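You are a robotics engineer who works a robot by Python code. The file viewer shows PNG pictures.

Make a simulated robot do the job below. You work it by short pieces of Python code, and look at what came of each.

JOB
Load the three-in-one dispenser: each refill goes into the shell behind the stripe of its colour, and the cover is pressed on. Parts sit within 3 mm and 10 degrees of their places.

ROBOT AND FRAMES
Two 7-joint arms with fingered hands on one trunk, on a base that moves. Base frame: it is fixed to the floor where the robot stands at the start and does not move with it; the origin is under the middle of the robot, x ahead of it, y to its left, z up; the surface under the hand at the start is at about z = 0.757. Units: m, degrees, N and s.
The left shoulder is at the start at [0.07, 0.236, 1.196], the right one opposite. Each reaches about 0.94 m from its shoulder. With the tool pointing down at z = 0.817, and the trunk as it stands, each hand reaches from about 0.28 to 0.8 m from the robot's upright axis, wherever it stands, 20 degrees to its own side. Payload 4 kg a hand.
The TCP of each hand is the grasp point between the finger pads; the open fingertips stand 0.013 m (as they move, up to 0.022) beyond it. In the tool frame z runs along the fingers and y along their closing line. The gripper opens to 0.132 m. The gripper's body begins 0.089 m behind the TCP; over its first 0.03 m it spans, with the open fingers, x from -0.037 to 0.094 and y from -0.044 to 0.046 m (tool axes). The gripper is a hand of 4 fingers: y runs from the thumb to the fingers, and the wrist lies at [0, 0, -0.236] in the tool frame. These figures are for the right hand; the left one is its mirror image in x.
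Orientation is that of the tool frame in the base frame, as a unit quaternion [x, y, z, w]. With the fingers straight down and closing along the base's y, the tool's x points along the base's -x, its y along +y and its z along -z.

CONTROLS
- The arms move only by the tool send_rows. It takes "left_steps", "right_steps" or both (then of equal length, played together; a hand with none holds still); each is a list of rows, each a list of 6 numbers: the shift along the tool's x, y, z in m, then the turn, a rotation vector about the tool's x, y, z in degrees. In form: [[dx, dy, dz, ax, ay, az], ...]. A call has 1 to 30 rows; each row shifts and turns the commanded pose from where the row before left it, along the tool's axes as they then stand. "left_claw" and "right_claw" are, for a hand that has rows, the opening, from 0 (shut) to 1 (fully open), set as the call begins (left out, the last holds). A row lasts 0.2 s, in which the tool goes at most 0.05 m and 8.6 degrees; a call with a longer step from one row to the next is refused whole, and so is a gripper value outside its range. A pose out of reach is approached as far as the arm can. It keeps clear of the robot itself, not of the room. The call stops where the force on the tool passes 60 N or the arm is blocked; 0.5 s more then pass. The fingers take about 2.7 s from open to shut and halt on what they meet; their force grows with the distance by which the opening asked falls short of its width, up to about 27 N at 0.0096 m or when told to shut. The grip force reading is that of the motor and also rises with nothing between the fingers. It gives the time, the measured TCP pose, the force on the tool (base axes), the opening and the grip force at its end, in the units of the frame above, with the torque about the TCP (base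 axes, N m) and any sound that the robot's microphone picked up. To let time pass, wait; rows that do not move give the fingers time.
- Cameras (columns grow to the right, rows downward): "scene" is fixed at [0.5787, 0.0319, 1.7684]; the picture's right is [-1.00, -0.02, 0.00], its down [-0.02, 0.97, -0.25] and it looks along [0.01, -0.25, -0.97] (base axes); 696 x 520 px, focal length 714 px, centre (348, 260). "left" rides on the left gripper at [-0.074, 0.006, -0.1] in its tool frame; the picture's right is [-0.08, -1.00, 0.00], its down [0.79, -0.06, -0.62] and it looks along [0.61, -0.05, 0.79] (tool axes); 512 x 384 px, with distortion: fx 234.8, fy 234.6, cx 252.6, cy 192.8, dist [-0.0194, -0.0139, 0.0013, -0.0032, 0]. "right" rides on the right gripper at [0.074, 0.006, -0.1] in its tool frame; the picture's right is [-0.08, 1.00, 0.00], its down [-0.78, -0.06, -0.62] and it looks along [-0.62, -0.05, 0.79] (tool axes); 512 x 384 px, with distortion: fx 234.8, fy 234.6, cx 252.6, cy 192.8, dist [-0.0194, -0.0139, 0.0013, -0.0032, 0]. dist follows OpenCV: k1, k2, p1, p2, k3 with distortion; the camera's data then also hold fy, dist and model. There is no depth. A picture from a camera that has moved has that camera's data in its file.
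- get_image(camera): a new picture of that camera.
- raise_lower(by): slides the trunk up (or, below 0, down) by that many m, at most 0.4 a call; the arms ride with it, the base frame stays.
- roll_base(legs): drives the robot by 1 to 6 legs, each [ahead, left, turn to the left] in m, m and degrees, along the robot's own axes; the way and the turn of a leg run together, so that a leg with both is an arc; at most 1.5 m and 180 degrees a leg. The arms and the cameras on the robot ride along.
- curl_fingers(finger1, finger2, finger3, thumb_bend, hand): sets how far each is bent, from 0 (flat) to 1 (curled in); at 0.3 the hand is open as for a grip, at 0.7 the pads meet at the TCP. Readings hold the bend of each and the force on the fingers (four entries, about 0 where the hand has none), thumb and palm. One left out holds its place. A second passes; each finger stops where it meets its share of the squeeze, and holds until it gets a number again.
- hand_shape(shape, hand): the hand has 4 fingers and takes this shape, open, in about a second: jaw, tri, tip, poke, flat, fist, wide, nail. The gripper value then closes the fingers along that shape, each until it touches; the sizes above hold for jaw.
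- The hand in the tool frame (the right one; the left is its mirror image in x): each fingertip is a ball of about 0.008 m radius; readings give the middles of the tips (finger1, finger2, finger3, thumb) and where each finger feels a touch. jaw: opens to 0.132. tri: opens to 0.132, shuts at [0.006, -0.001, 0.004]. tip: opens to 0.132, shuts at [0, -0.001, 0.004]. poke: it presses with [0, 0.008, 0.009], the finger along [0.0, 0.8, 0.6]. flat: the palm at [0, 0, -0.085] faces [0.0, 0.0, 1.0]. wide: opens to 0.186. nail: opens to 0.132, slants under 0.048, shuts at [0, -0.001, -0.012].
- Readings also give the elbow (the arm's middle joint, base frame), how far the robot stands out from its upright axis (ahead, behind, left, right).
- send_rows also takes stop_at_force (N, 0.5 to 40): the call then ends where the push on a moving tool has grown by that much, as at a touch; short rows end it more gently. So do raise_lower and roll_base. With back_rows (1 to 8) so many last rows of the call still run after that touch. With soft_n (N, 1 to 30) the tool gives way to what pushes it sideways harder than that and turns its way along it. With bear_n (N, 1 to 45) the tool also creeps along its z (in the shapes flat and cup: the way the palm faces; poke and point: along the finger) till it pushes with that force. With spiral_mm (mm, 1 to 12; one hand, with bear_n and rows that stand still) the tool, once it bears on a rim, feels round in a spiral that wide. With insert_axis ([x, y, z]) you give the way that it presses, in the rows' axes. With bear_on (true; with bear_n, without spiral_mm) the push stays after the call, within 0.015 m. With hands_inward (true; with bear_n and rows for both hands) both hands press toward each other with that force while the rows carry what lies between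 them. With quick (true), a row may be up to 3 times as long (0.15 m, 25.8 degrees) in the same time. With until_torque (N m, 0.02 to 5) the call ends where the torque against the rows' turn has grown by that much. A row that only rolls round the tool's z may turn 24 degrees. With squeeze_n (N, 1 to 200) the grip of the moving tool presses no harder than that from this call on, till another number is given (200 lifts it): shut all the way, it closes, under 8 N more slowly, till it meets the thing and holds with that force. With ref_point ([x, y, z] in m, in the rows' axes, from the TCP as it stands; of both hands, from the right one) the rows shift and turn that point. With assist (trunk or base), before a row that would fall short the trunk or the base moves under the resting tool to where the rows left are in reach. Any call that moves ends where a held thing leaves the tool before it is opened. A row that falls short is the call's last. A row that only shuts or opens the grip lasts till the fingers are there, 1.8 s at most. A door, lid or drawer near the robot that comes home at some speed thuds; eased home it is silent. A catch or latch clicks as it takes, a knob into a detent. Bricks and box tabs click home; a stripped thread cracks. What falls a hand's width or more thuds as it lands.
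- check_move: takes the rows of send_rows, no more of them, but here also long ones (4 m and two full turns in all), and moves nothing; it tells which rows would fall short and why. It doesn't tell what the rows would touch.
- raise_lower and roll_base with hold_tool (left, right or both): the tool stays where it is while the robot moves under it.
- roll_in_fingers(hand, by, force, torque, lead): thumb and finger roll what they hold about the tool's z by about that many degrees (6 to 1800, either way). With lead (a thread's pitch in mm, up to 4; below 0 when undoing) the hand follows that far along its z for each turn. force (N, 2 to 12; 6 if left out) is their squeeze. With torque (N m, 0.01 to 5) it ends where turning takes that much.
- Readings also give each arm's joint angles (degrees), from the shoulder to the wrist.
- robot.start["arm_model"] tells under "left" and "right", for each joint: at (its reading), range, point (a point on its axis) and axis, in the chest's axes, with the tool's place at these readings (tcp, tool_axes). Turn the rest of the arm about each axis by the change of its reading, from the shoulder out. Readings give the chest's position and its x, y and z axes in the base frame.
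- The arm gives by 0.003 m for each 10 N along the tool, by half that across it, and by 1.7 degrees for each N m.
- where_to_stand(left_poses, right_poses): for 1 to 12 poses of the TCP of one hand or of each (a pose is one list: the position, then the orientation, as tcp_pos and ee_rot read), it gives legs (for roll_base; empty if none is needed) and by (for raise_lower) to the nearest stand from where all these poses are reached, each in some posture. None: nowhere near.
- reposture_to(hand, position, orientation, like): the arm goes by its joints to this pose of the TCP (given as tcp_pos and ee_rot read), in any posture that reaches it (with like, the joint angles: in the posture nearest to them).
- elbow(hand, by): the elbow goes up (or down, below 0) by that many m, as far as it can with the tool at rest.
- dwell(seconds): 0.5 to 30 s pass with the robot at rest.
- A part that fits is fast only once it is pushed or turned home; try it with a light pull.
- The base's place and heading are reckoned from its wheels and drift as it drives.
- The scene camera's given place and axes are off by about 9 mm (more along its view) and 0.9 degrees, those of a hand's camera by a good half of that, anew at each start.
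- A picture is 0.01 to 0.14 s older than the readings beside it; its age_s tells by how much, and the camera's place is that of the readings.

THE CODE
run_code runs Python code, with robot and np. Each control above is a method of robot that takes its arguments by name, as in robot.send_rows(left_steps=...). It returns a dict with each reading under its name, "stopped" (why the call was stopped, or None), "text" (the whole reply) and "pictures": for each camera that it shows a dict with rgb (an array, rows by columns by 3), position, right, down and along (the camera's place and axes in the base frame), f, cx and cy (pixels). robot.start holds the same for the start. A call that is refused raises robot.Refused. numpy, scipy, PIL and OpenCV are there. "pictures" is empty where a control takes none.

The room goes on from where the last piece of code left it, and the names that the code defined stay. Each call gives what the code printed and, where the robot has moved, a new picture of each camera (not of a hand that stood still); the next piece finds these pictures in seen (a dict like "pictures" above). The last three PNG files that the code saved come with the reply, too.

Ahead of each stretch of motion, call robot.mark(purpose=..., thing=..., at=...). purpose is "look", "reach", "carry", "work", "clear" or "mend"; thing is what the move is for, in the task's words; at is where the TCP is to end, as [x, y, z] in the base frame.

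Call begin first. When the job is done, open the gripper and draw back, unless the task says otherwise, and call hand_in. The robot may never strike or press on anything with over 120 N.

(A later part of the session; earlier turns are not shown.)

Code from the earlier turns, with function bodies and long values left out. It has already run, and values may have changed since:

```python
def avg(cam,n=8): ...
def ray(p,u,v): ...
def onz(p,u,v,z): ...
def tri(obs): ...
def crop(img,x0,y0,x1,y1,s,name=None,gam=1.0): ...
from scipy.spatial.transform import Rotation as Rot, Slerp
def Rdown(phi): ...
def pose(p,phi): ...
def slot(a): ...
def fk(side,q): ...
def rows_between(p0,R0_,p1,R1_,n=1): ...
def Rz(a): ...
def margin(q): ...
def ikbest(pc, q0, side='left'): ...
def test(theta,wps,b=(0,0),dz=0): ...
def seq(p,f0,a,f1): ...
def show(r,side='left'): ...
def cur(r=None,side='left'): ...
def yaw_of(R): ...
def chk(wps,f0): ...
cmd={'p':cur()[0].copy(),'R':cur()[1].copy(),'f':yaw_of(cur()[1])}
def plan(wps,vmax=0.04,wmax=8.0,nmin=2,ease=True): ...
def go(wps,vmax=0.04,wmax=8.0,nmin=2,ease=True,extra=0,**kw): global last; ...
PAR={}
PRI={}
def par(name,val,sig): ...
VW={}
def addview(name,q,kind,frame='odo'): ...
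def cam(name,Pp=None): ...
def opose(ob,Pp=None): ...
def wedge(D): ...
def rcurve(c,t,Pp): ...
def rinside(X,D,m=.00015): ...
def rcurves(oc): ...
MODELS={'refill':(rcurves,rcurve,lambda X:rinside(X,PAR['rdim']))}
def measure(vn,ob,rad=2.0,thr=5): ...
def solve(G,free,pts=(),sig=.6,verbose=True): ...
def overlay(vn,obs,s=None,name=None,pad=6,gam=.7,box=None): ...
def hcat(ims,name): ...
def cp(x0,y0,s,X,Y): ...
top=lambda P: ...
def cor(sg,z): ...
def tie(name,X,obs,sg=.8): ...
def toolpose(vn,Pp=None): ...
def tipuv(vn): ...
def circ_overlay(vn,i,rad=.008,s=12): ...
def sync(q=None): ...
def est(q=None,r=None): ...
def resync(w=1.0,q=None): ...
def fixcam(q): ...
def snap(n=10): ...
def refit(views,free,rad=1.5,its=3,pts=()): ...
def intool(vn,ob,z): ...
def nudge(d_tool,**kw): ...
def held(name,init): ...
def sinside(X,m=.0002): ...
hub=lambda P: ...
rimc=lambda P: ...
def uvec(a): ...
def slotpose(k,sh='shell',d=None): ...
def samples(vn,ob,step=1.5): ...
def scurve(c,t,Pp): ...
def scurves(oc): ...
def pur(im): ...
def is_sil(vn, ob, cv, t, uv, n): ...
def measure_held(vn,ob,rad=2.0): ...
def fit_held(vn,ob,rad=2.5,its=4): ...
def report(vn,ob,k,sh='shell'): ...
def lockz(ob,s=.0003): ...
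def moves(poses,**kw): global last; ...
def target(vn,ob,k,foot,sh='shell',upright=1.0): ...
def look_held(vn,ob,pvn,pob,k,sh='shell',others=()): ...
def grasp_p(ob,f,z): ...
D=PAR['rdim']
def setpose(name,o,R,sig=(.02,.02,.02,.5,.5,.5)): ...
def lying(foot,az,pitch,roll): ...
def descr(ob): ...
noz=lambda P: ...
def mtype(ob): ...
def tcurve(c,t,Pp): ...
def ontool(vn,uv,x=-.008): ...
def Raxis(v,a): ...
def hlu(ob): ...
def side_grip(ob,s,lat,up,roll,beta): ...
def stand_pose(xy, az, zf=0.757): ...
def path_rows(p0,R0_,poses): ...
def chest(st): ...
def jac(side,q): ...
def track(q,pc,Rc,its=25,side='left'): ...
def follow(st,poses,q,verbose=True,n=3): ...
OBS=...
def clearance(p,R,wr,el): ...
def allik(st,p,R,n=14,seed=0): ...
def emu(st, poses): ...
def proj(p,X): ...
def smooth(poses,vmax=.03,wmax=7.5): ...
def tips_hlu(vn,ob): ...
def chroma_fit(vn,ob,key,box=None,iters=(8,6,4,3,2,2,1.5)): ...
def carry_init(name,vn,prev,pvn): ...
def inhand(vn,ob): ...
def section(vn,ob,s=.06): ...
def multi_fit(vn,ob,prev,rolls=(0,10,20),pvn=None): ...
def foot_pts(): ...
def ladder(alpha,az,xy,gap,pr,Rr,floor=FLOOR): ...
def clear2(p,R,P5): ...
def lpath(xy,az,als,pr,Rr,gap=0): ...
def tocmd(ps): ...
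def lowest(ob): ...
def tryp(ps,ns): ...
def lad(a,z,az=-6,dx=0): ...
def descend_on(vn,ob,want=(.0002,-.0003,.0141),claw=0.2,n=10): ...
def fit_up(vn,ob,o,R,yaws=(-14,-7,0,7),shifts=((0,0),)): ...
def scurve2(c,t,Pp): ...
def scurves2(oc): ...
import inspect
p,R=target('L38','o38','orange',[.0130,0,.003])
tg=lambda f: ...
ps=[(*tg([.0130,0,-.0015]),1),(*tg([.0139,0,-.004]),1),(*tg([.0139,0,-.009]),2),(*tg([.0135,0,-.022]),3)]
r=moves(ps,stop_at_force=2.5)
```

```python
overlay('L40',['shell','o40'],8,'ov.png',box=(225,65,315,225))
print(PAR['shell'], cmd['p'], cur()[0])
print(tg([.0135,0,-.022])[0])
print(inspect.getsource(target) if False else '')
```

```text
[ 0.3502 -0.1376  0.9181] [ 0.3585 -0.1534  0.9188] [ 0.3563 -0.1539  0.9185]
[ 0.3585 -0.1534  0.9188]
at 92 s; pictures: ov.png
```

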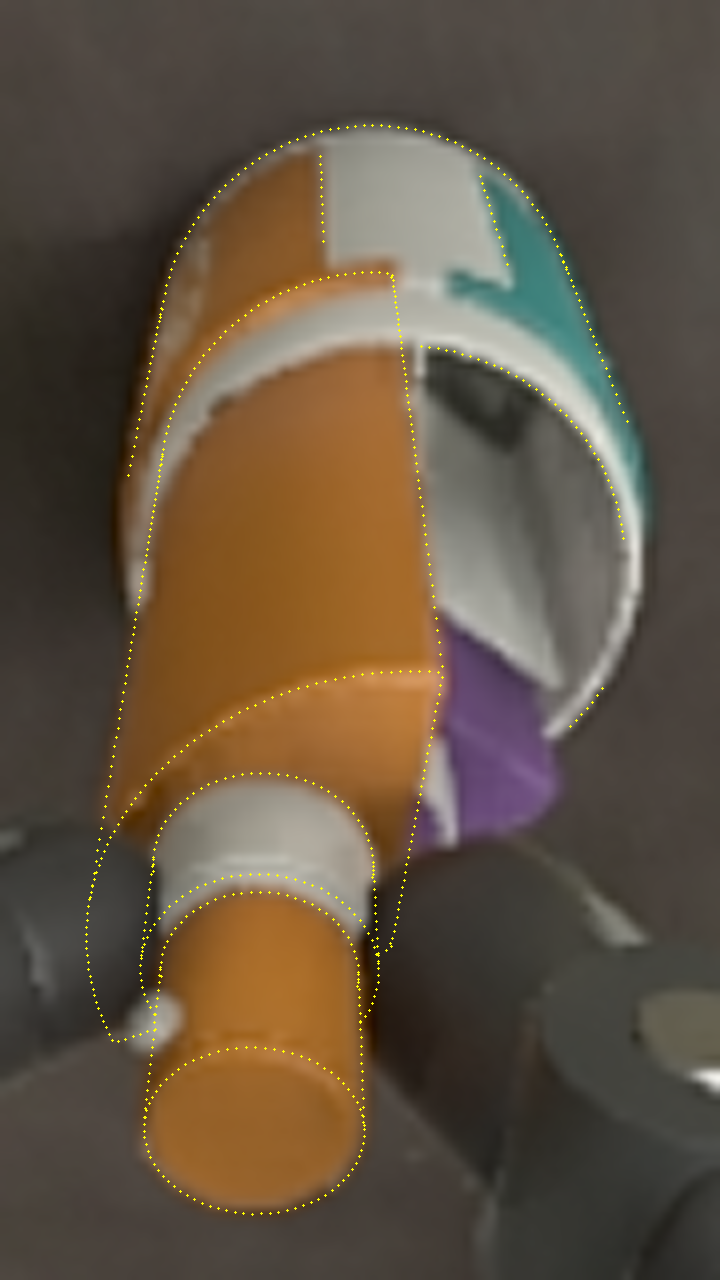

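```python
tg=lambda f:target('L40','o40','orange',f,upright=0)
ps=[(*tg([.0142,-.0004,-.066]),9),(*tg([.0142,-.0004,-.079]),6)]
r=moves(ps,stop_at_force=3.0)
look_held('L41','o41','L40','o40','orange',others=('pin',))
overlay('L41',['shell','o41'],6,'ov.png',box=(215,65,335,225))
```

```text
t 95.3 stopped stopped in row 15 (left hand): the force on the tool changed by as much as was asked; the commanded pose now lies on the row's line, as far along as the tool got | p [0.3558, -0.1518, 0.8664] q [0.894, 0.447, 0.007, 0.015] F [-0.5, -0.1, -0.1] T [0.0, -0.02, 0.02] w 0.01 gf 7.8
  ff [0.0, 8.9, 0.0, 0.0, 8.4, 0.1] tips [[-0.023, 0.0785, 0.0027], [-0.0003, 0.0125, 0.0048], [0.0228, 0.0872, -0.0001], [-0.0002, -0.0164, 0.0039]] j [92.5, 19.8, -122.7, 126.1, -63.1, -17.9, -144.8] base [0.103, 0.0935, -60.3] chest [0.1056, 0.092, 1.316]
   ["left joints allow a turn about the tool's z of: [30.0, -320.0]", "stopped in row 15 (left hand): the force on the tool changed by as much as was asked; the commanded pose now lies on the row's line, as far along as the tool got"]
edges 160 med 0.20139033428888614 pts rms 0
view corr [ 0.0006  0.0002 -0.0005 -0.0002  0.0012  0.0001]
foot in slot axes (radial, tangential, above rim) mm [ 14.28  -0.88 -74.35] shoulder [14.25 -0.51] yaw -0.3
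at 95 s; pictures: scene, left, ov.png
```

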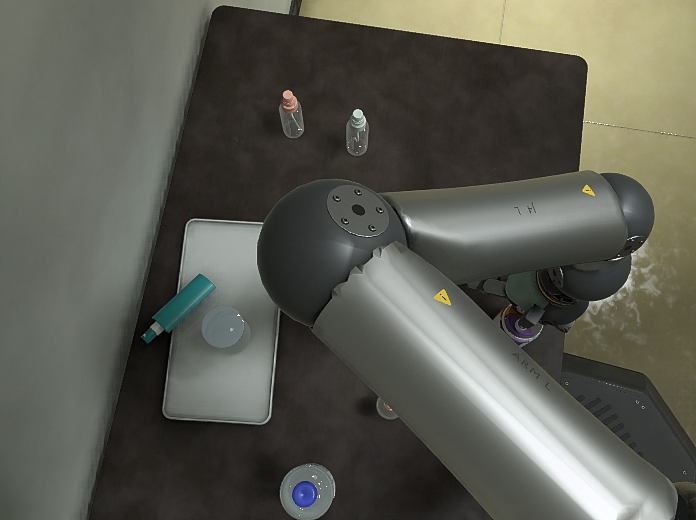

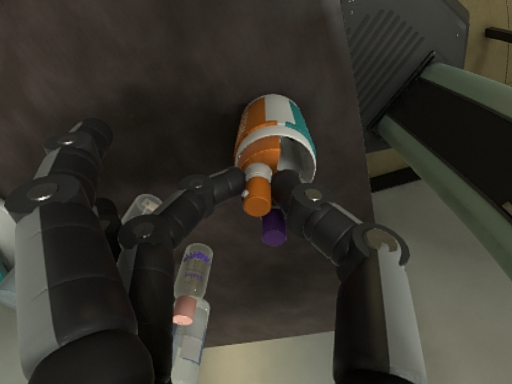

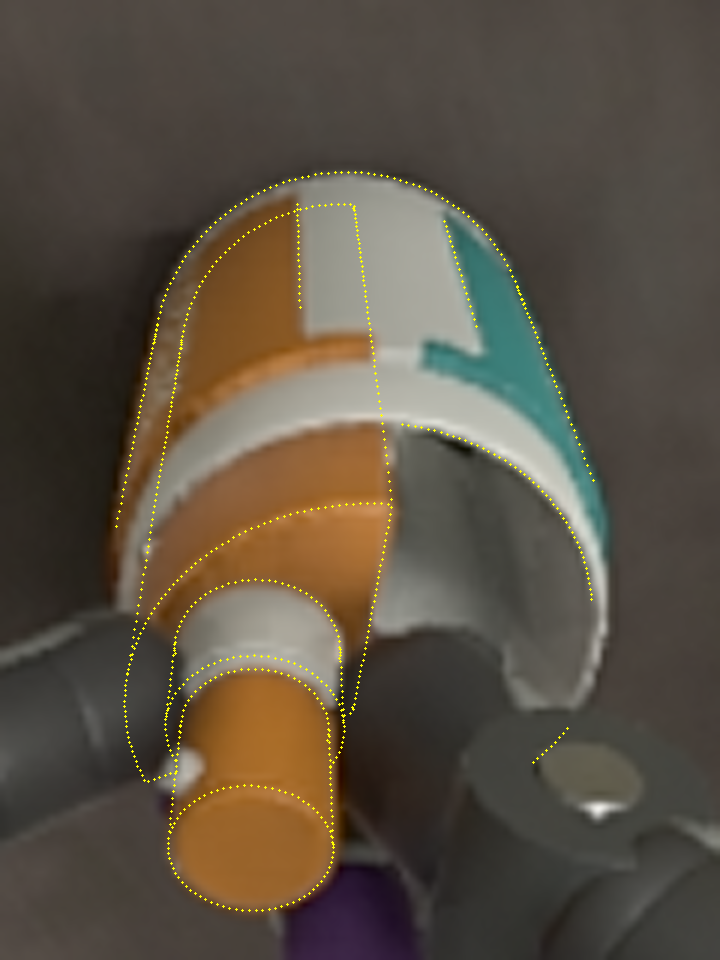

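```python
p0,R0=cur()
robot.mark(purpose='clear',thing='orange refill',at=list(map(float,np.round(p0+[0,0,.075],3))))
r=robot.send_rows(left_steps=[[0]*6]*3,left_claw=0.28); last=r; show(r)
resync(0.5) if False else None
print(cmd)
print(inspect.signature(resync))
```

```text
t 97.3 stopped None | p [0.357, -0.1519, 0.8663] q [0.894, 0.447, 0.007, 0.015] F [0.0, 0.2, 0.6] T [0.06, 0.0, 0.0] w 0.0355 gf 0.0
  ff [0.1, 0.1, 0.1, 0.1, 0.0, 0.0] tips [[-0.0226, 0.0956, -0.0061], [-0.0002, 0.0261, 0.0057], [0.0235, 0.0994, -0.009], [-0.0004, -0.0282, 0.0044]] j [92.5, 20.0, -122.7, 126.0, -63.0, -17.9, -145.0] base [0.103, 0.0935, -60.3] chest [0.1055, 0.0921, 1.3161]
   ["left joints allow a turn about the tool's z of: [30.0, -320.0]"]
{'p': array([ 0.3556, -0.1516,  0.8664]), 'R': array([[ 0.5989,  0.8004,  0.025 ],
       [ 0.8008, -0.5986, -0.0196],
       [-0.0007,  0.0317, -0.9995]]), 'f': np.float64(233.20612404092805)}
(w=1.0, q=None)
at 97 s; pictures: scene, left
```

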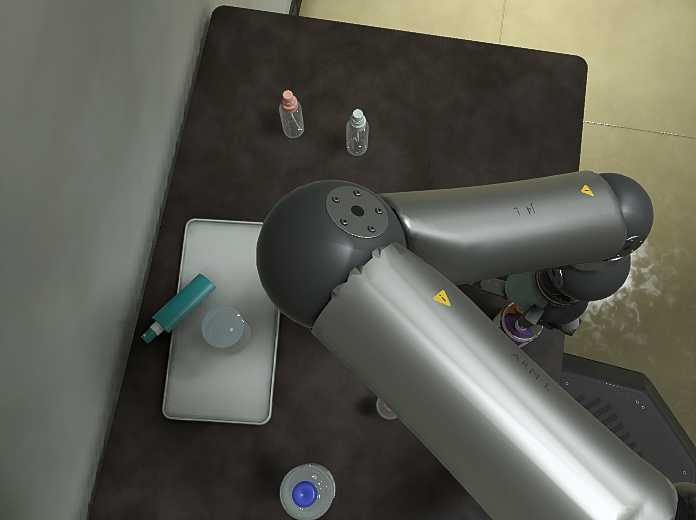

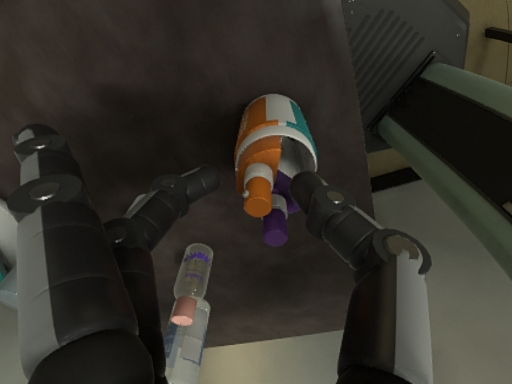

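```python
q=snap(6) 
print(type(q), q.keys() if isinstance(q,dict) else len(q))
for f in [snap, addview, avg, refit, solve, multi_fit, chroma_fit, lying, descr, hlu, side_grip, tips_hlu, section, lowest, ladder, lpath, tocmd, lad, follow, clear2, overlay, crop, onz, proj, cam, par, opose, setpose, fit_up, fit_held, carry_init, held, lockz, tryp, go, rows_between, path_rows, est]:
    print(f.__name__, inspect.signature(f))
print(list(PAR.keys())[-40:])
print(list(VW.keys()))
print(PAR['tL'], descr('tL'))
print(D)
```

```text
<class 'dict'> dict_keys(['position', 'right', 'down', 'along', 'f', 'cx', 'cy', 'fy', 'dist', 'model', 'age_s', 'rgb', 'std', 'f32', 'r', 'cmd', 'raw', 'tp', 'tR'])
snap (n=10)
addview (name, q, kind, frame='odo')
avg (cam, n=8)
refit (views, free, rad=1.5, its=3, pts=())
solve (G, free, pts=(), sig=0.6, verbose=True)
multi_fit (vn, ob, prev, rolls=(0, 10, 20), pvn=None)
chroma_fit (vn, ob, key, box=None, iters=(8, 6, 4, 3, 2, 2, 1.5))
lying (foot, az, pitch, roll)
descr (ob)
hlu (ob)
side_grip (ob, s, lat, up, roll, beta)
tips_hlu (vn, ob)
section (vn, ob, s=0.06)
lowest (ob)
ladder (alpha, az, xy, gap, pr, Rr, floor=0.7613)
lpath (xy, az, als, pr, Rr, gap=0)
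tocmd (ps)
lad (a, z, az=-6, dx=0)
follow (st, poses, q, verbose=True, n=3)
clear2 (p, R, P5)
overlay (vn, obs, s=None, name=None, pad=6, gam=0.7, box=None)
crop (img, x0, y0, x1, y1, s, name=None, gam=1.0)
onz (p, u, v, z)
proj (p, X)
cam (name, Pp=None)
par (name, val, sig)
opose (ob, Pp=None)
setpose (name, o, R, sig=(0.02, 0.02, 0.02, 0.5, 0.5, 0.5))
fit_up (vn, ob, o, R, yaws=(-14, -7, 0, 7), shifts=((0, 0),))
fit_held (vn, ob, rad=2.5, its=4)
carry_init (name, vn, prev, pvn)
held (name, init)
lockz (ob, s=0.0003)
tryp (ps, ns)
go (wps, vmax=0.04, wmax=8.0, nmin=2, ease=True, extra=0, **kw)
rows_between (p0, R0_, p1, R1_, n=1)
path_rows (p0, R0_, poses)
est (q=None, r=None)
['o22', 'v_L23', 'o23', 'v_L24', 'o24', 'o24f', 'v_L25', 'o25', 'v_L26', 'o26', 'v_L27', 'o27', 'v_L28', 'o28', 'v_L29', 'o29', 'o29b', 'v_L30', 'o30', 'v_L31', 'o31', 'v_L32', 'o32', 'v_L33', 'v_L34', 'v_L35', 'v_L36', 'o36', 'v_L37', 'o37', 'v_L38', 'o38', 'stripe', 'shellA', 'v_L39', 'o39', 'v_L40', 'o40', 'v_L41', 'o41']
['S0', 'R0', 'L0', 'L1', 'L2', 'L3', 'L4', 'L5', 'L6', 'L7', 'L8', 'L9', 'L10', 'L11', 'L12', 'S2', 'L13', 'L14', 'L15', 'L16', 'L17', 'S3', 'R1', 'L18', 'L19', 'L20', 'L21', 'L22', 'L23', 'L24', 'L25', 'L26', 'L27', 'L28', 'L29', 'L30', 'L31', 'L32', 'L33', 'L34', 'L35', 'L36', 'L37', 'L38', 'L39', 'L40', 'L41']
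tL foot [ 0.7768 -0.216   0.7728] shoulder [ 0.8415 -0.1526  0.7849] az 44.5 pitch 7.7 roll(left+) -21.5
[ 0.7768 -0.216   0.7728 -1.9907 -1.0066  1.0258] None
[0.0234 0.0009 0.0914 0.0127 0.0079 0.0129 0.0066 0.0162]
at 97 s; pictures: none, as the robot has not moved
```

```python
qL42=q
qs=avg('scene',10)
print(type(qs), qs.keys() if isinstance(qs,dict) else None)
print(VW['S3'].keys(), {k:(type(v)) for k,v in VW['S3'].items()})
addview('S4',qs,'scene','w')
print([k for k in PAR if not k.startswith('v_L') and not k.startswith('o')])
PAR['v_S4']=PAR['v_S3'].copy() if 'v_S3' in PAR else None
overlay('S4',['tL','tray'],6,'ov.png',box=(125,205,290,370))
```

```text
<class 'dict'> dict_keys(['position', 'right', 'down', 'along', 'f', 'cx', 'cy', 'age_s', 'rgb', 'std', 'f32'])
dict_keys(['q', 'kind', 'frame', 'img', 'mask']) {'q': <class 'dict'>, 'kind': <class 'str'>, 'frame': <class 'str'>, 'img': <class 'numpy.ndarray'>, 'mask': <class 'numpy.ndarray'>}
['cam_left', 'cam_right', 'cam_scene', 'ztab', 'ztray', 'rdim', 'purple', 'teal', 'v_R0', 'pt_shell', 'pt_pcap', 'pt_kcap', 'pt_k2', 'pt_clr', 'p6', 'sdim', 'shell', 'p7', 'p8', 'p9', 'p10', 'shell2', 'pin', 'shell0', 'tL', 'tray', 'tdim', 'v_R1', 'stripe', 'shellA']
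Traceback (most recent call last):
  File "code84", line 8, in <module>
    overlay('S4',['tL','tray'],6,'ov.png',box=(125,205,290,370))
    ~~~~~~~^^^^^^^^^^^^^^^^^^^^^^^^^^^^^^^^^^^^^^^^^^^^^^^^^^^^^
  File "code14", line 109, in overlay
    S=[x for ob in obs for x in samples(vn,ob,1.0)];uv=np.concatenate([x[2] for x in S]);h,w=VW[vn]['img'].shape[:2]
                                ~~~~~~~^^^^^^^^^^^
  File "code23", line 4, in samples
    out=[];c=cam(vn);o,R=opose(ob);cf=MODELS[mtype(ob)][1]
             ~~~^^^^
  File "code14", line 22, in cam
    e=Pp['v_'+name];o=o+e[:3];Rc=Rot.from_rotvec(e[3:]).as_matrix()@Rc
                        ~^^^^
TypeError: 'NoneType' object is not subscriptable
at 97 s; pictures: none, as the robot has not moved
```

```python
del PAR['v_S4']
print('v_S4' in PRI)
PRI.pop('v_S4',None)
overlay('S4',['tL','tray'],6,'ov.png',box=(125,205,290,370))
print(PAR['cam_scene'],PAR['tray'],PAR['tdim'],PAR['sdim'],PAR.get('odo'), [k for k in PAR if k.startswith('o') and not k[1:2].isdigit()])
print(MODELS.keys())
import dis
print(MODELS['shell'])
```

```text
False
[-0.002   0.0036 -0.0036  0.01    0.0002  0.0096] [ 0.7558 -0.1541 -0.0621] [0.0739 0.1437 0.0106 0.0066] [0.0285 0.066  0.0258 0.0773 0.0715 0.001 ] [-0.0009  0.0016 -0.0137] ['odo', 'orange', 'oL']
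dict_keys(['refill', 'shell', 'tray'])
(<function scurves2 at 0x7fe0f8284860>, <function scurve2 at 0x7fe0f8284400>, <function sinside at 0x7fe0f8287880>)
at 97 s; pictures: ov.png
```

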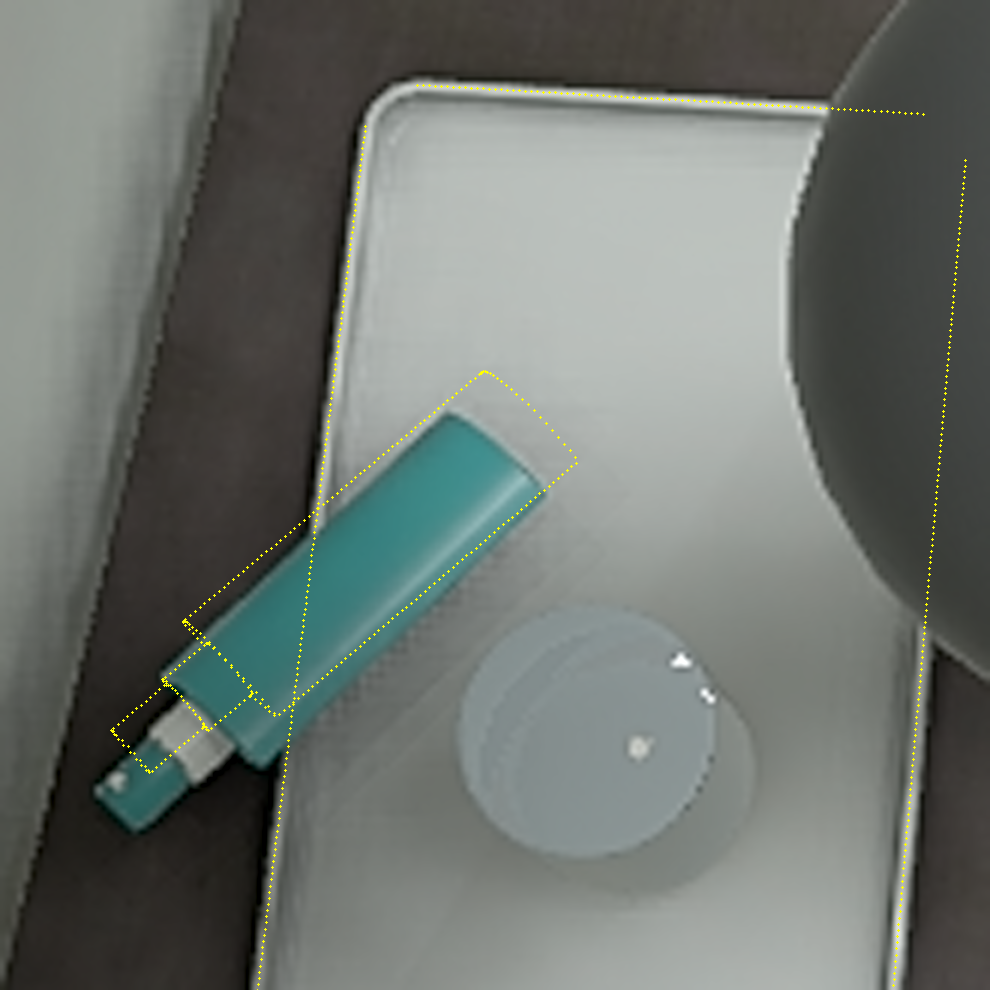

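```python
o,R=lying([0.7835,-0.2065,0.7728],48,8.5,-21.5)
setpose('tM',o,R,sig=(.02,.02,.0007,.06,.06,.2))
refit({'S4':['tM']},['tM'],rad=3,its=3)
refit({'S4':['tM']},['tM'],rad=1.5,its=3)
descr('tM'); print(lowest('tM'))
c=cam('S4'); print(c.keys() if isinstance(c,dict) else c)
overlay('S4',['tM','tray'],9,'ov.png',box=(130,260,260,365))
```

```text
edges 190 med 0.19678781465511874 pts rms 0
  tM [ 0.7844 -0.207   0.7728 -1.949  -1.0673  0.9772] +- [0.0003 0.0002 0.0007 0.0126 0.01   0.0223]
edges 190 med 0.2042651813543156 pts rms 0
  tM [ 0.7844 -0.207   0.7728 -1.9488 -1.0681  0.9786] +- [0.0003 0.0002 0.0007 0.0128 0.01   0.0222]
tM foot [ 0.7844 -0.207   0.7728] shoulder [ 0.8456 -0.1402  0.784 ] az 47.5 pitch 7.0 roll(left+) -20.8
0.6
dict_keys(['f', 'cx', 'cy', 'position', 'right', 'down', 'along'])
at 97 s; pictures: ov.png
```

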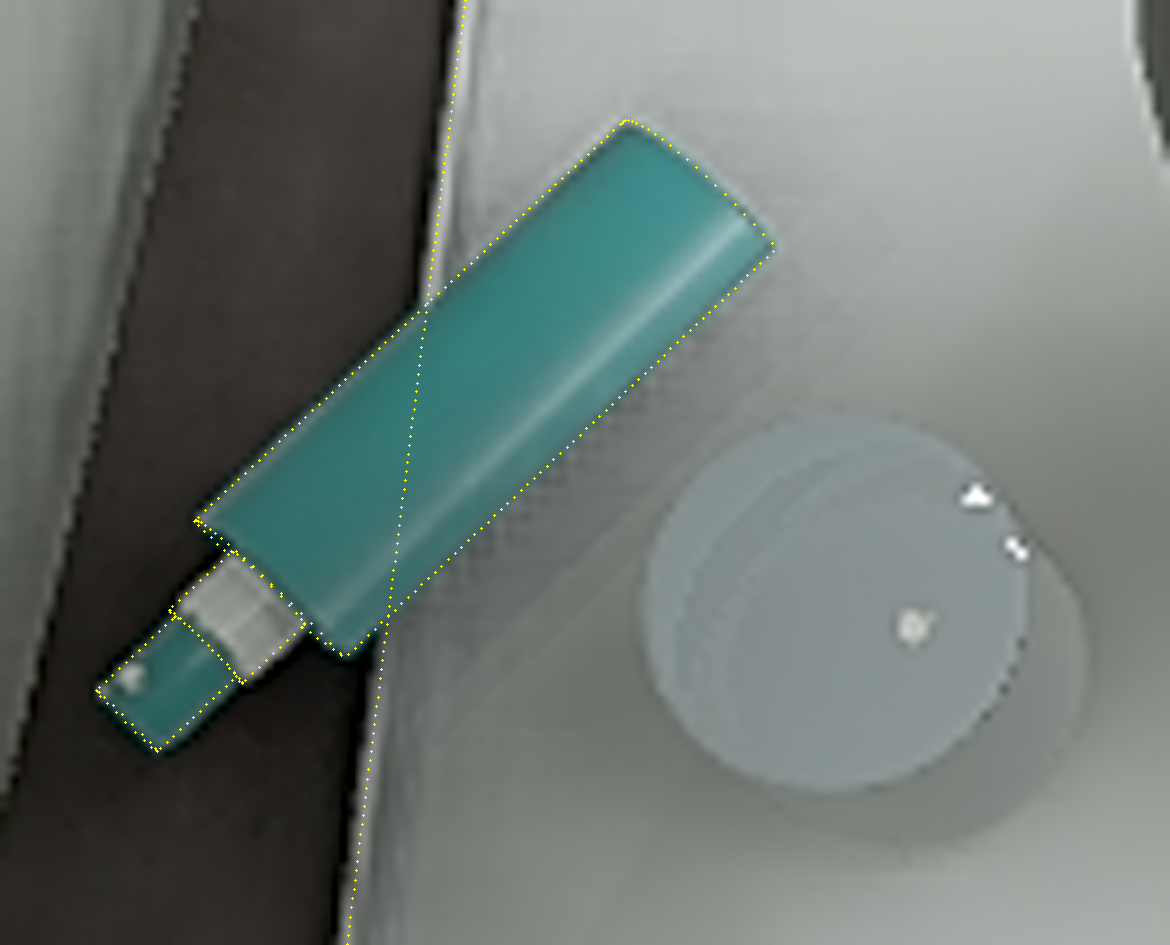

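```python
c=cam('S4')
def circ_edge(vn,cx,cy,r0,angs,w=2.5):
    from scipy.ndimage import map_coordinates, gaussian_filter
    im=VW[vn]['q']['f32'] if 'f32' in VW[vn]['q'] else VW[vn]['img']
    im=np.asarray(im,float); out=[]
    for a in angs:
        rr=np.arange(r0-w,r0+w,0.1); u=cx+rr*np.cos(np.radians(a)); v=cy+rr*np.sin(np.radians(a))
        pr=np.stack([map_coordinates(im[...,k],[v,u],order=3,prefilter=True) for k in range(3)],1) if False else np.stack([map_coordinates(im[...,k],[v,u],order=1) for k in range(3)],1)
        g=np.linalg.norm(pr[10:]-pr[:-10],axis=1); i=np.argmax(g); rr2=rr[5:-5]
        out.append((cx+rr2[i]*np.cos(np.radians(a)),cy+rr2[i]*np.sin(np.radians(a)),g[i]))
    return np.array(out)
top=circ_edge('S4',222.3,326.5,21.2,np.r_[np.arange(0,300,6)])
bot=circ_edge('S4',230.1,335.6,20.3,np.arange(-15,110,5))
from scipy.optimize import least_squares
def res(x):
    a=[np.linalg.norm(np.array(onz(c,u,v,x[3]))[:2]-x[:2])-x[2] for u,v,g in top]
    b=[np.linalg.norm(np.array(onz(c,u,v,0.7613))[:2]-x[:2])-x[2] for u,v,g in bot]
    return np.array(a+b)*1000
s=least_squares(res,[.749,-.13,.03,.81],loss='soft_l1',f_scale=.3); print('cover',s.x,np.std(s.fun))
covxy=s.x[:2].copy()
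# wall
for u,v in [(125+238/6,205),(125+0/6,205+985/6),(130+190/9,260+10/9),(130,260+830/9)]:
    print('wall',np.round(onz(c,u,v,0.757),4))
# finger outline
addview('L42',qL42,'left')
cl=cam('L42'); tp,tR=toolpose('L42')
def on_toolx(vn,u,v,x=0):
    cl=cam(vn); tp,tR=toolpose(vn)
    o=cl['position']; d=np.array(onz(cl,u,v,0.0 if cl['along'][2]<0 else 2))-o
    o=tR.T@(o-tp); d=tR.T@d; t=(x-o[0])/d[0]; return o+t*d
for nm,(u,v) in dict(tip=(210,178),dj=(170,183),mj=(120,229),th_tip=(303,183),th_dj=(334,196),th_mj=(392,243)).items():
    print(nm,np.round(on_toolx('L42',u,v,-0.009 if 'j' in nm else 0),4))
crop(qL42['rgb'],0,100,512,384,2.5,'c.png',gam=0.6)
print(OBS)
```

```text
cover [ 0.7492 -0.1299  0.0282  0.831 ] 0.9044561750987177
wall [ 0.857  -0.3266  0.757 ]
wall [ 0.8972 -0.0816  0.757 ]
wall [ 0.8713 -0.2395  0.757 ]
wall [ 0.892  -0.1056  0.757 ]
tip [0.     0.0245 0.0065]
dj [-0.009   0.0395 -0.0126]
mj [-0.009   0.049  -0.0417]
th_tip [ 0.     -0.0271  0.008 ]
th_dj [-0.009  -0.0362 -0.0139]
th_mj [-0.009  -0.0516 -0.041 ]
{'shell': (0.35, -0.137, 0.03, 0.882), 'pcap': (np.float64(0.5187516900550678), np.float64(-0.12858500509016693), 0.019, 0.868), 'kcap': (np.float64(0.5238945906281514), np.float64(-0.031039139888106446), 0.02, 0.85), 'blue': (0.63, 0.078, 0.036, 0.94), 'clr': (np.float64(0.5688697356818627), np.float64(-0.42115036313438187), 0.017, 0.87), 'k2': (np.float64(0.6663692085965762), np.float64(-0.45117196555616196), 0.017, 0.87), 'cover': (0.749, -0.13, 0.03, 0.812)}
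at 97 s; pictures: c.png
```

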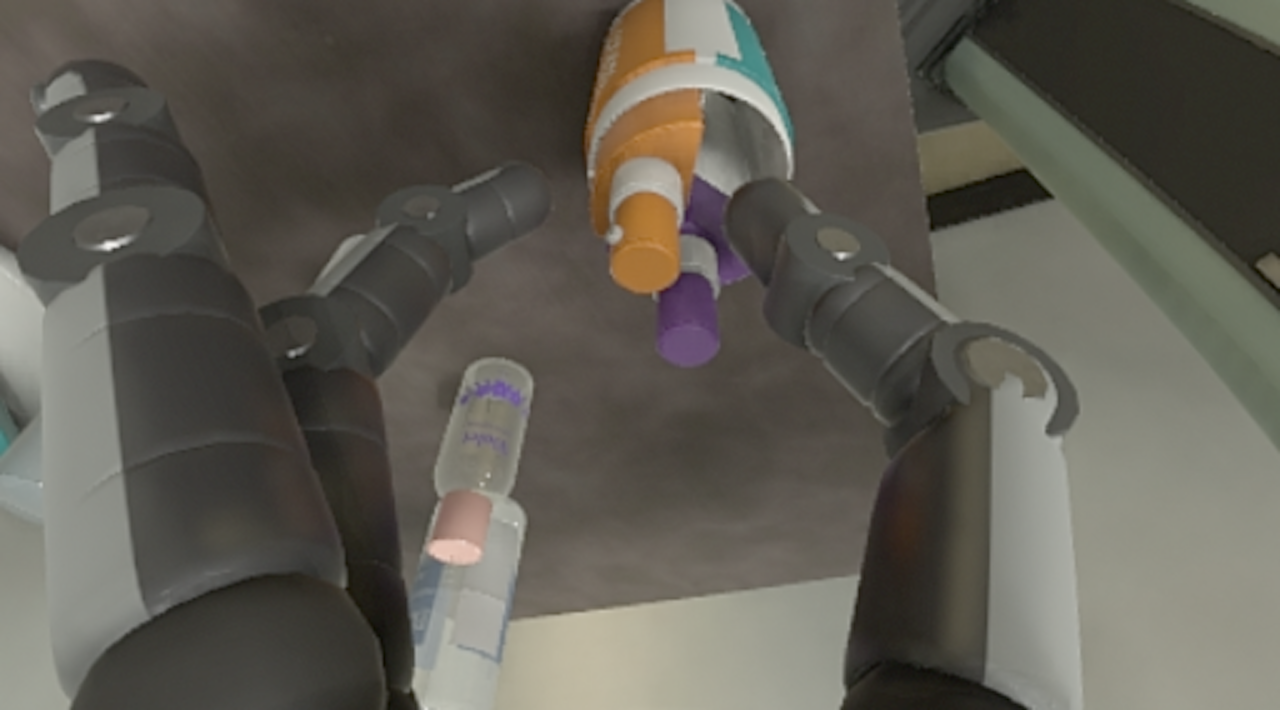

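```python
for i in range(19,32):
    v='L%d'%i; ob='o%d'%i
    if ob not in PAR: continue
    tp,tR=toolpose(v); o,R=opose(ob)
    ot=tR.T@(o-tp); Rt=tR.T@R
    r=VW[v]['q'].get('r')
    # axis point at tool x=0
    t=-ot[0]/Rt[0,2]; a=ot+t*Rt[:,2]
    print(v,'s=%.4f'%t,'axis yz',np.round(a[1:]*1000,1),'mid dir',np.round(Rt[:,0],2),'ax',np.round(Rt[:,2],2),'w',r['left_gripper_width'],r['left_shape'],'tips',(np.array(r['left_fingertips'])[:,1:]*1000).round(1).tolist(),'touch',r.get('left_touch'),'ff',r.get('left_finger forces'),'tz',np.round(tR[:,2],2),np.round(tp,4))
```

```text
L21 s=0.0608 axis yz [-2.6 10.3] mid dir [ 0.05  0.6  -0.8 ] ax [-1.   -0.02 -0.09] w 0.0248 jaw tips [[22.9, 5.2], [20.1, 4.7], [17.1, 5.3], [-24.0, 3.5]] touch [None, None, [0.023, 0.0111, 0.0101], [0.0002, -0.0167, -0.0009]] ff [0.1, 0.1, 1.3, 0.0, 0.8, 0.0] tz [-0.07  0.08 -0.99] [ 0.7404 -0.256   0.7809]
L22 s=0.0604 axis yz [0.4 8.1] mid dir [ 0.1   0.66 -0.75] ax [-0.99  0.03 -0.1 ] w 0.0237 jaw tips [[21.4, 4.7], [18.4, 5.5], [16.8, 5.2], [-20.5, 3.4]] touch [[-0.0229, 0.0153, 0.0072], [0.0003, 0.0131, 0.008], [0.0224, 0.0123, 0.0094], [0.0, -0.0138, 0.0012]] ff [1.4, 1.9, 1.2, 0.1, 4.0, 0.0] tz [-0.07  0.08 -0.99] [ 0.7402 -0.2559  0.781 ]
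L23 s=0.0582 axis yz [ 0.6 21.1] mid dir [ 0.04  0.96 -0.29] ax [-1.    0.02 -0.1 ] w 0.0076 jaw tips [[13.3, 7.3], [12.3, 5.4], [10.8, 6.2], [-13.9, 2.8]] touch [[-0.0233, 0.0071, 0.0109], [-0.0004, 0.0069, 0.0102], None, [-0.0008, -0.0057, 0.0062]] ff [0.8, 0.5, 0.2, 0.0, 1.2, 0.1] tz [-0.07  0.08 -0.99] [ 0.7403 -0.2547  0.8019]
L24 s=0.0600 axis yz [ 3.7 15.1] mid dir [ 0.1   0.58 -0.81] ax [-0.99  0.05 -0.09] w 0.0232 jaw tips [[20.2, 4.6], [19.1, 5.0], [18.6, 5.1], [-21.8, 4.0]] touch [[-0.0254, 0.0156, 0.0104], [-0.0011, 0.0126, 0.0098], None, [0.0006, -0.0125, 0.0054]] ff [3.3, 0.3, 0.1, 0.1, 1.5, 0.1] tz [-0.07  0.08 -0.99] [ 0.742  -0.2539  0.7871]
L25 s=0.0654 axis yz [1.4 9.7] mid dir [ 0.02  0.53 -0.85] ax [-1.   -0.01 -0.03] w 0.0407 jaw tips [[27.7, 4.9], [27.5, 4.6], [28.1, 6.2], [-30.4, 3.7]] touch None ff [0.0, 0.0, 0.0, 0.0, 0.0, 0.1] tz [-0.01  0.02 -1.  ] [ 0.747  -0.251   0.7813]
L26 s=0.0650 axis yz [0.6 3.3] mid dir [ 0.02  0.53 -0.85] ax [-1.   -0.01 -0.03] w 0.0359 jaw tips [[25.7, 4.8], [25.6, 5.0], [25.9, 4.1], [-27.3, 2.9]] touch [None, None, None, [-0.0059, -0.0304, 0.0145]] ff [0.1, 0.0, 0.0, 0.0, 1.5, 0.1] tz [-0.01  0.02 -1.  ] [ 0.746  -0.2482  0.7756]
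L27 s=0.0656 axis yz [-2.4  1.4] mid dir [ 0.02  0.66 -0.75] ax [-1.    0.01 -0.03] w 0.0231 jaw tips [[18.9, 5.2], [18.7, 4.5], [18.6, 5.3], [-21.6, 2.8]] touch [[-0.0233, 0.0129, 0.0062], [-0.0001, 0.0121, 0.0061], [0.0231, 0.0118, 0.006], [-0.0004, -0.0149, 0.0008]] ff [2.1, 1.1, 1.8, 0.0, 4.5, 0.0] tz [-0.01  0.02 -1.  ] [ 0.7472 -0.2492  0.7757]
L28 s=0.0657 axis yz [-1.9  2.7] mid dir [ 0.08  0.73 -0.67] ax [-0.99  0.   -0.12] w 0.0223 jaw tips [[18.9, 5.2], [18.7, 4.5], [17.5, 4.5], [-21.2, 3.1]] touch [[-0.0229, 0.0116, 0.0058], [0.0007, 0.0116, 0.0063], [0.0223, 0.0109, 0.0076], [0.0003, -0.0131, 0.0018]] ff [1.8, 0.7, 1.2, 0.0, 4.0, 0.0] tz [-0.01  0.02 -1.  ] [ 0.7488 -0.2491  0.7839]
L29 s=0.0657 axis yz [-1.9  2.7] mid dir [ 0.02  0.73 -0.68] ax [-1.    0.   -0.03] w 0.0211 jaw tips [[18.2, 4.9], [18.0, 4.8], [17.0, 5.3], [-18.9, 4.1]] touch [[-0.0224, 0.0123, 0.0057], [0.0002, 0.0118, 0.0059], [0.0224, 0.012, 0.0063], [-0.0003, -0.0125, 0.0023]] ff [3.1, 1.8, 2.8, 0.1, 7.8, 0.0] tz [ 0.46 -0.06 -0.88] [ 0.7468 -0.2536  0.8106]
L30 s=0.0659 axis yz [-1.7  3.3] mid dir [ 0.04  0.79 -0.61] ax [-1.   -0.   -0.07] w 0.0213 jaw tips [[16.5, 4.3], [18.0, 4.8], [17.0, 5.3], [-18.9, 4.1]] touch [[-0.0237, 0.0114, 0.005], [0.0004, 0.0108, 0.0052], [0.0234, 0.011, 0.0068], [-0.0005, -0.0117, 0.0026]] ff [3.6, 1.7, 2.7, 0.1, 8.0, 0.1] tz [ 0.99 -0.1  -0.05] [ 0.7457 -0.262   0.8313]
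L31 s=0.0657 axis yz [-1.7  3.3] mid dir [ 0.04  0.79 -0.61] ax [-1.   -0.01 -0.08] w 0.0213 jaw tips [[16.5, 4.3], [18.0, 4.8], [17.0, 5.3], [-18.9, 4.1]] touch [[-0.023, 0.0112, 0.0052], [0.0002, 0.011, 0.0063], [0.0227, 0.0115, 0.0075], [-0.0002, -0.0118, 0.0017]] ff [3.5, 1.7, 2.8, 0.0, 8.2, 0.0] tz [ 0.99 -0.1  -0.07] [ 0.7481 -0.2613  0.8269]
at 97 s; pictures: none, as the robot has not moved
```

```python
def tealgrip(ob,s,rho,ztcp,lat=0.0,beta=0.0):
    o,R=opose(ob); ax=R[:,2]; az=np.degrees(np.arctan2(ax[1],ax[0]))
    h=np.array([np.cos(np.radians(az)),np.sin(np.radians(az)),0]); l=np.array([-h[1],h[0],0])
    Rt=Rot.from_rotvec(-np.radians(rho)*h).as_matrix()@Rot.from_rotvec(-np.radians(beta)*l).as_matrix()@Rdown(az)
    p=o+ax*s+l*lat; p[2]=ztcp
    return p,Rt
pg,Rg=tealgrip('tM',0.051,12,0.781)
print(pg,Rg)
ps=[(np.array([.357,-.152,.93]),Rdown(-127)),(np.array([.55,-.14,.95]),Rdown(-40)),(np.array([.749,-.13,.88]),Rdown(47.5)),(np.array([.749,-.13,.812]),Rdown(47.5)),(np.array([.735,-.06,.812]),Rdown(47.5)),(np.array([.735,-.06,.86]),Rdown(47.5)),(pg+[-.005,0,.06],Rg),(pg,Rg)]
print(tryp(ps,[1]*len(ps)))
```

```text
[ 0.8186 -0.1697  0.781 ] [[-0.6755 -0.7212  0.1533]
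 [-0.7374  0.6607 -0.1404]
 [-0.     -0.2079 -0.9781]]
every row is in reach
at 97 s; pictures: scene
```

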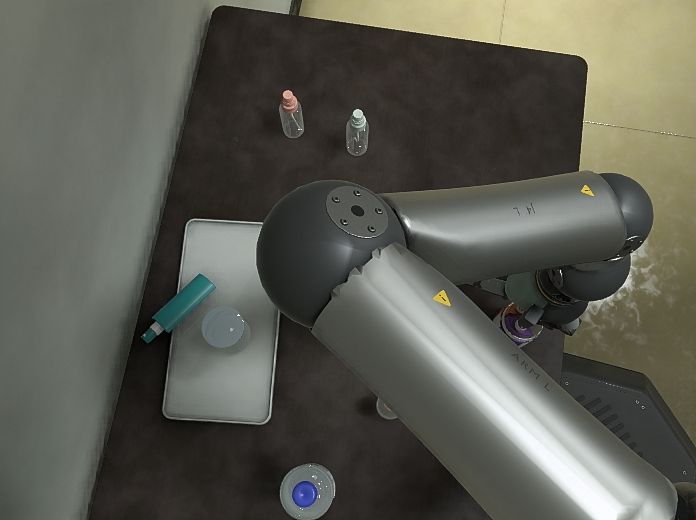

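```python
r=moves([(cmd['p']+[0,0,.012],cmd['R'],1),(cmd['p']+[0,0,.045],cmd['R'],2)])
robot.mark(purpose='mend',thing='cover (in the way of the fallen teal refill)',at=[0.749,-0.13,0.875])
ps=[]
N=22
for i in range(1,N+1):
    t=i/N; e=t*t*(3-2*t); e=0.5*e+0.5*t
    x=.357+(.749-.357)*e; y=-.152+(.022)*e
    z=.911+0.035*np.sin(np.pi*min(1,t*1.05))**0.8*(1) -0.036*max(0,(t-0.7)/0.3)**1.5 if t*1.05<1 else .911-0.036*max(0,(t-0.7)/0.3)**1.5
    ps.append((np.array([x,y,z]),Rdown(-126.8+(47.5+126.8)*t),1))
print([ (np.round(p[0],3).tolist()) for p in ps])
r=moves(ps)
r=robot.hand_shape(shape='jaw',hand='left'); last=r; show(r)
q=snap(8); addview('L43',q,'left')
```

```text
t 98.5 stopped None | p [0.3572, -0.1516, 0.9117] q [0.894, 0.447, 0.007, 0.015] F [0.9, -0.4, 0.6] T [-0.05, 0.0, 0.0] w 0.0355 gf 0.0
  ff [0.0, 0.1, 0.0, 0.1, 0.0, 0.0] tips [[-0.0225, 0.0984, -0.0092], [-0.0002, 0.0261, 0.0057], [0.0235, 0.0994, -0.009], [-0.0004, -0.0282, 0.0044]] j [97.9, 21.4, -118.9, 130.9, -66.3, -12.7, -141.2] base [0.103, 0.0935, -60.3] chest [0.1056, 0.0921, 1.3161]
   ["left joints allow a turn about the tool's z of: [30.0, -310.0]"]
[[0.367, -0.151, 0.919], [0.379, -0.151, 0.924], [0.394, -0.15, 0.929], [0.41, -0.149, 0.933], [0.427, -0.148, 0.937], [0.446, -0.147, 0.94], [0.466, -0.146, 0.942], [0.487, -0.145, 0.944], [0.509, -0.143, 0.945], [0.531, -0.142, 0.946], [0.553, -0.141, 0.946], [0.575, -0.14, 0.945], [0.597, -0.139, 0.944], [0.619, -0.137, 0.942], [0.64, -0.136, 0.94], [0.66, -0.135, 0.936], [0.679, -0.134, 0.929], [0.696, -0.133, 0.92], [0.712, -0.132, 0.909], [0.727, -0.131, 0.897], [0.739, -0.131, 0.883], [0.749, -0.13, 0.875]]
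t 103.4 stopped None | p [0.7517, -0.1286, 0.8738] q [-0.402, 0.916, 0.0, 0.002] F [0.2, 0.5, -0.3] T [-0.02, 0.0, -0.03] w 0.0355 gf 0.0
  ff [0.0, 0.0, 0.1, 0.1, 0.1, 0.0] tips [[-0.0225, 0.0984, -0.0092], [-0.0002, 0.0261, 0.0057], [0.0235, 0.0994, -0.009], [-0.0004, -0.0282, 0.0044]] j [91.4, 60.0, -117.0, 85.4, -64.2, 2.4, -46.5] base [0.103, 0.0935, -60.3] chest [0.1066, 0.0931, 1.3193]
   ["left joints allow a turn about the tool's z of: [130.0, -220.0]"]
t 104.3 stopped None | p [0.7515, -0.1284, 0.8741] q [-0.403, 0.915, 0.001, 0.001] F [0.3, 0.1, 0.1] T [-0.04, -0.04, 0.02] w 0.1315 gf 0.1
  ff [0.0, 0.0, 0.1, 0.0, 0.0, 0.1] tips [[-0.0226, 0.0748, 0.0044], [-0.0005, 0.071, 0.0061], [0.0232, 0.0747, 0.0049], [0.0003, -0.0713, 0.0048]] j [91.4, 60.0, -117.0, 85.3, -64.3, 2.5, -46.5] base [0.103, 0.0935, -60.3] chest [0.1065, 0.0931, 1.3193]
at 104 s; pictures: scene, left
```

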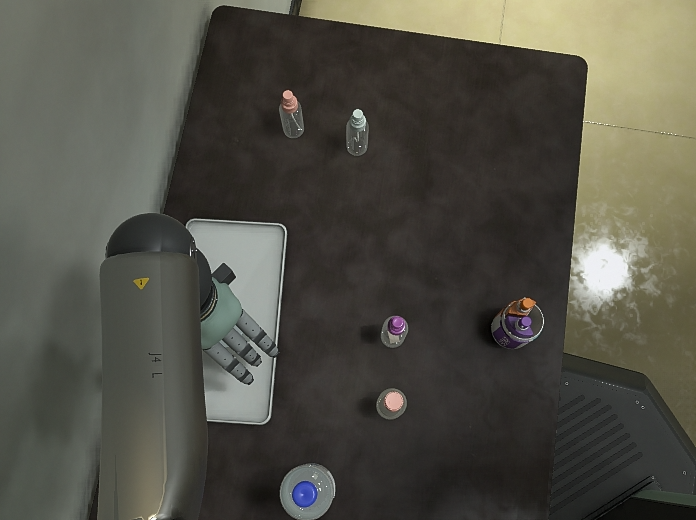

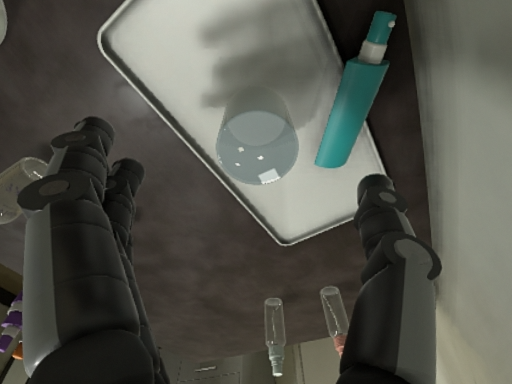

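```python
overlay('L43',['tM','tray'],4.5,'ov0.png',box=(190,0,440,260))
refit({'L43':['tray']},['v_L43'],rad=2.5,its=3)
setpose('tM',*opose('tM'),sig=(.01,.01,.005,.2,.2,.3))
refit({'S4':['tM'],'L43':['tM','tray']},['tM','v_L43'],rad=3,its=3)
refit({'S4':['tM'],'L43':['tM','tray']},['tM','v_L43'],rad=1.5,its=3)
descr('tM'); print(lowest('tM'))
overlay('L43',['tM','tray'],4.5,'ov.png',box=(190,0,440,260))
crop(VW['L43']['q']['rgb'],205,75,310,195,9,'c.png')
```

```text
edges 355 med 0.0986273896532297 pts rms 0
edges 889 med 0.19330428830703156 pts rms 0
  tM [ 0.785  -0.2074  0.7715 -1.9362 -1.0603  0.9488] +- [0.0001 0.0001 0.0003 0.005  0.002  0.0049]
edges 889 med 0.19469135290385686 pts rms 0
  tM [ 0.785  -0.2074  0.7715 -1.9362 -1.0602  0.9486] +- [0.0001 0.0001 0.0003 0.005  0.002  0.0049]
tM foot [ 0.785  -0.2074  0.7715] shoulder [ 0.8453 -0.1401  0.785 ] az 48.2 pitch 8.5 roll(left+) -20.9
-0.7
at 104 s; pictures: ov0.png, ov.png, c.png
```

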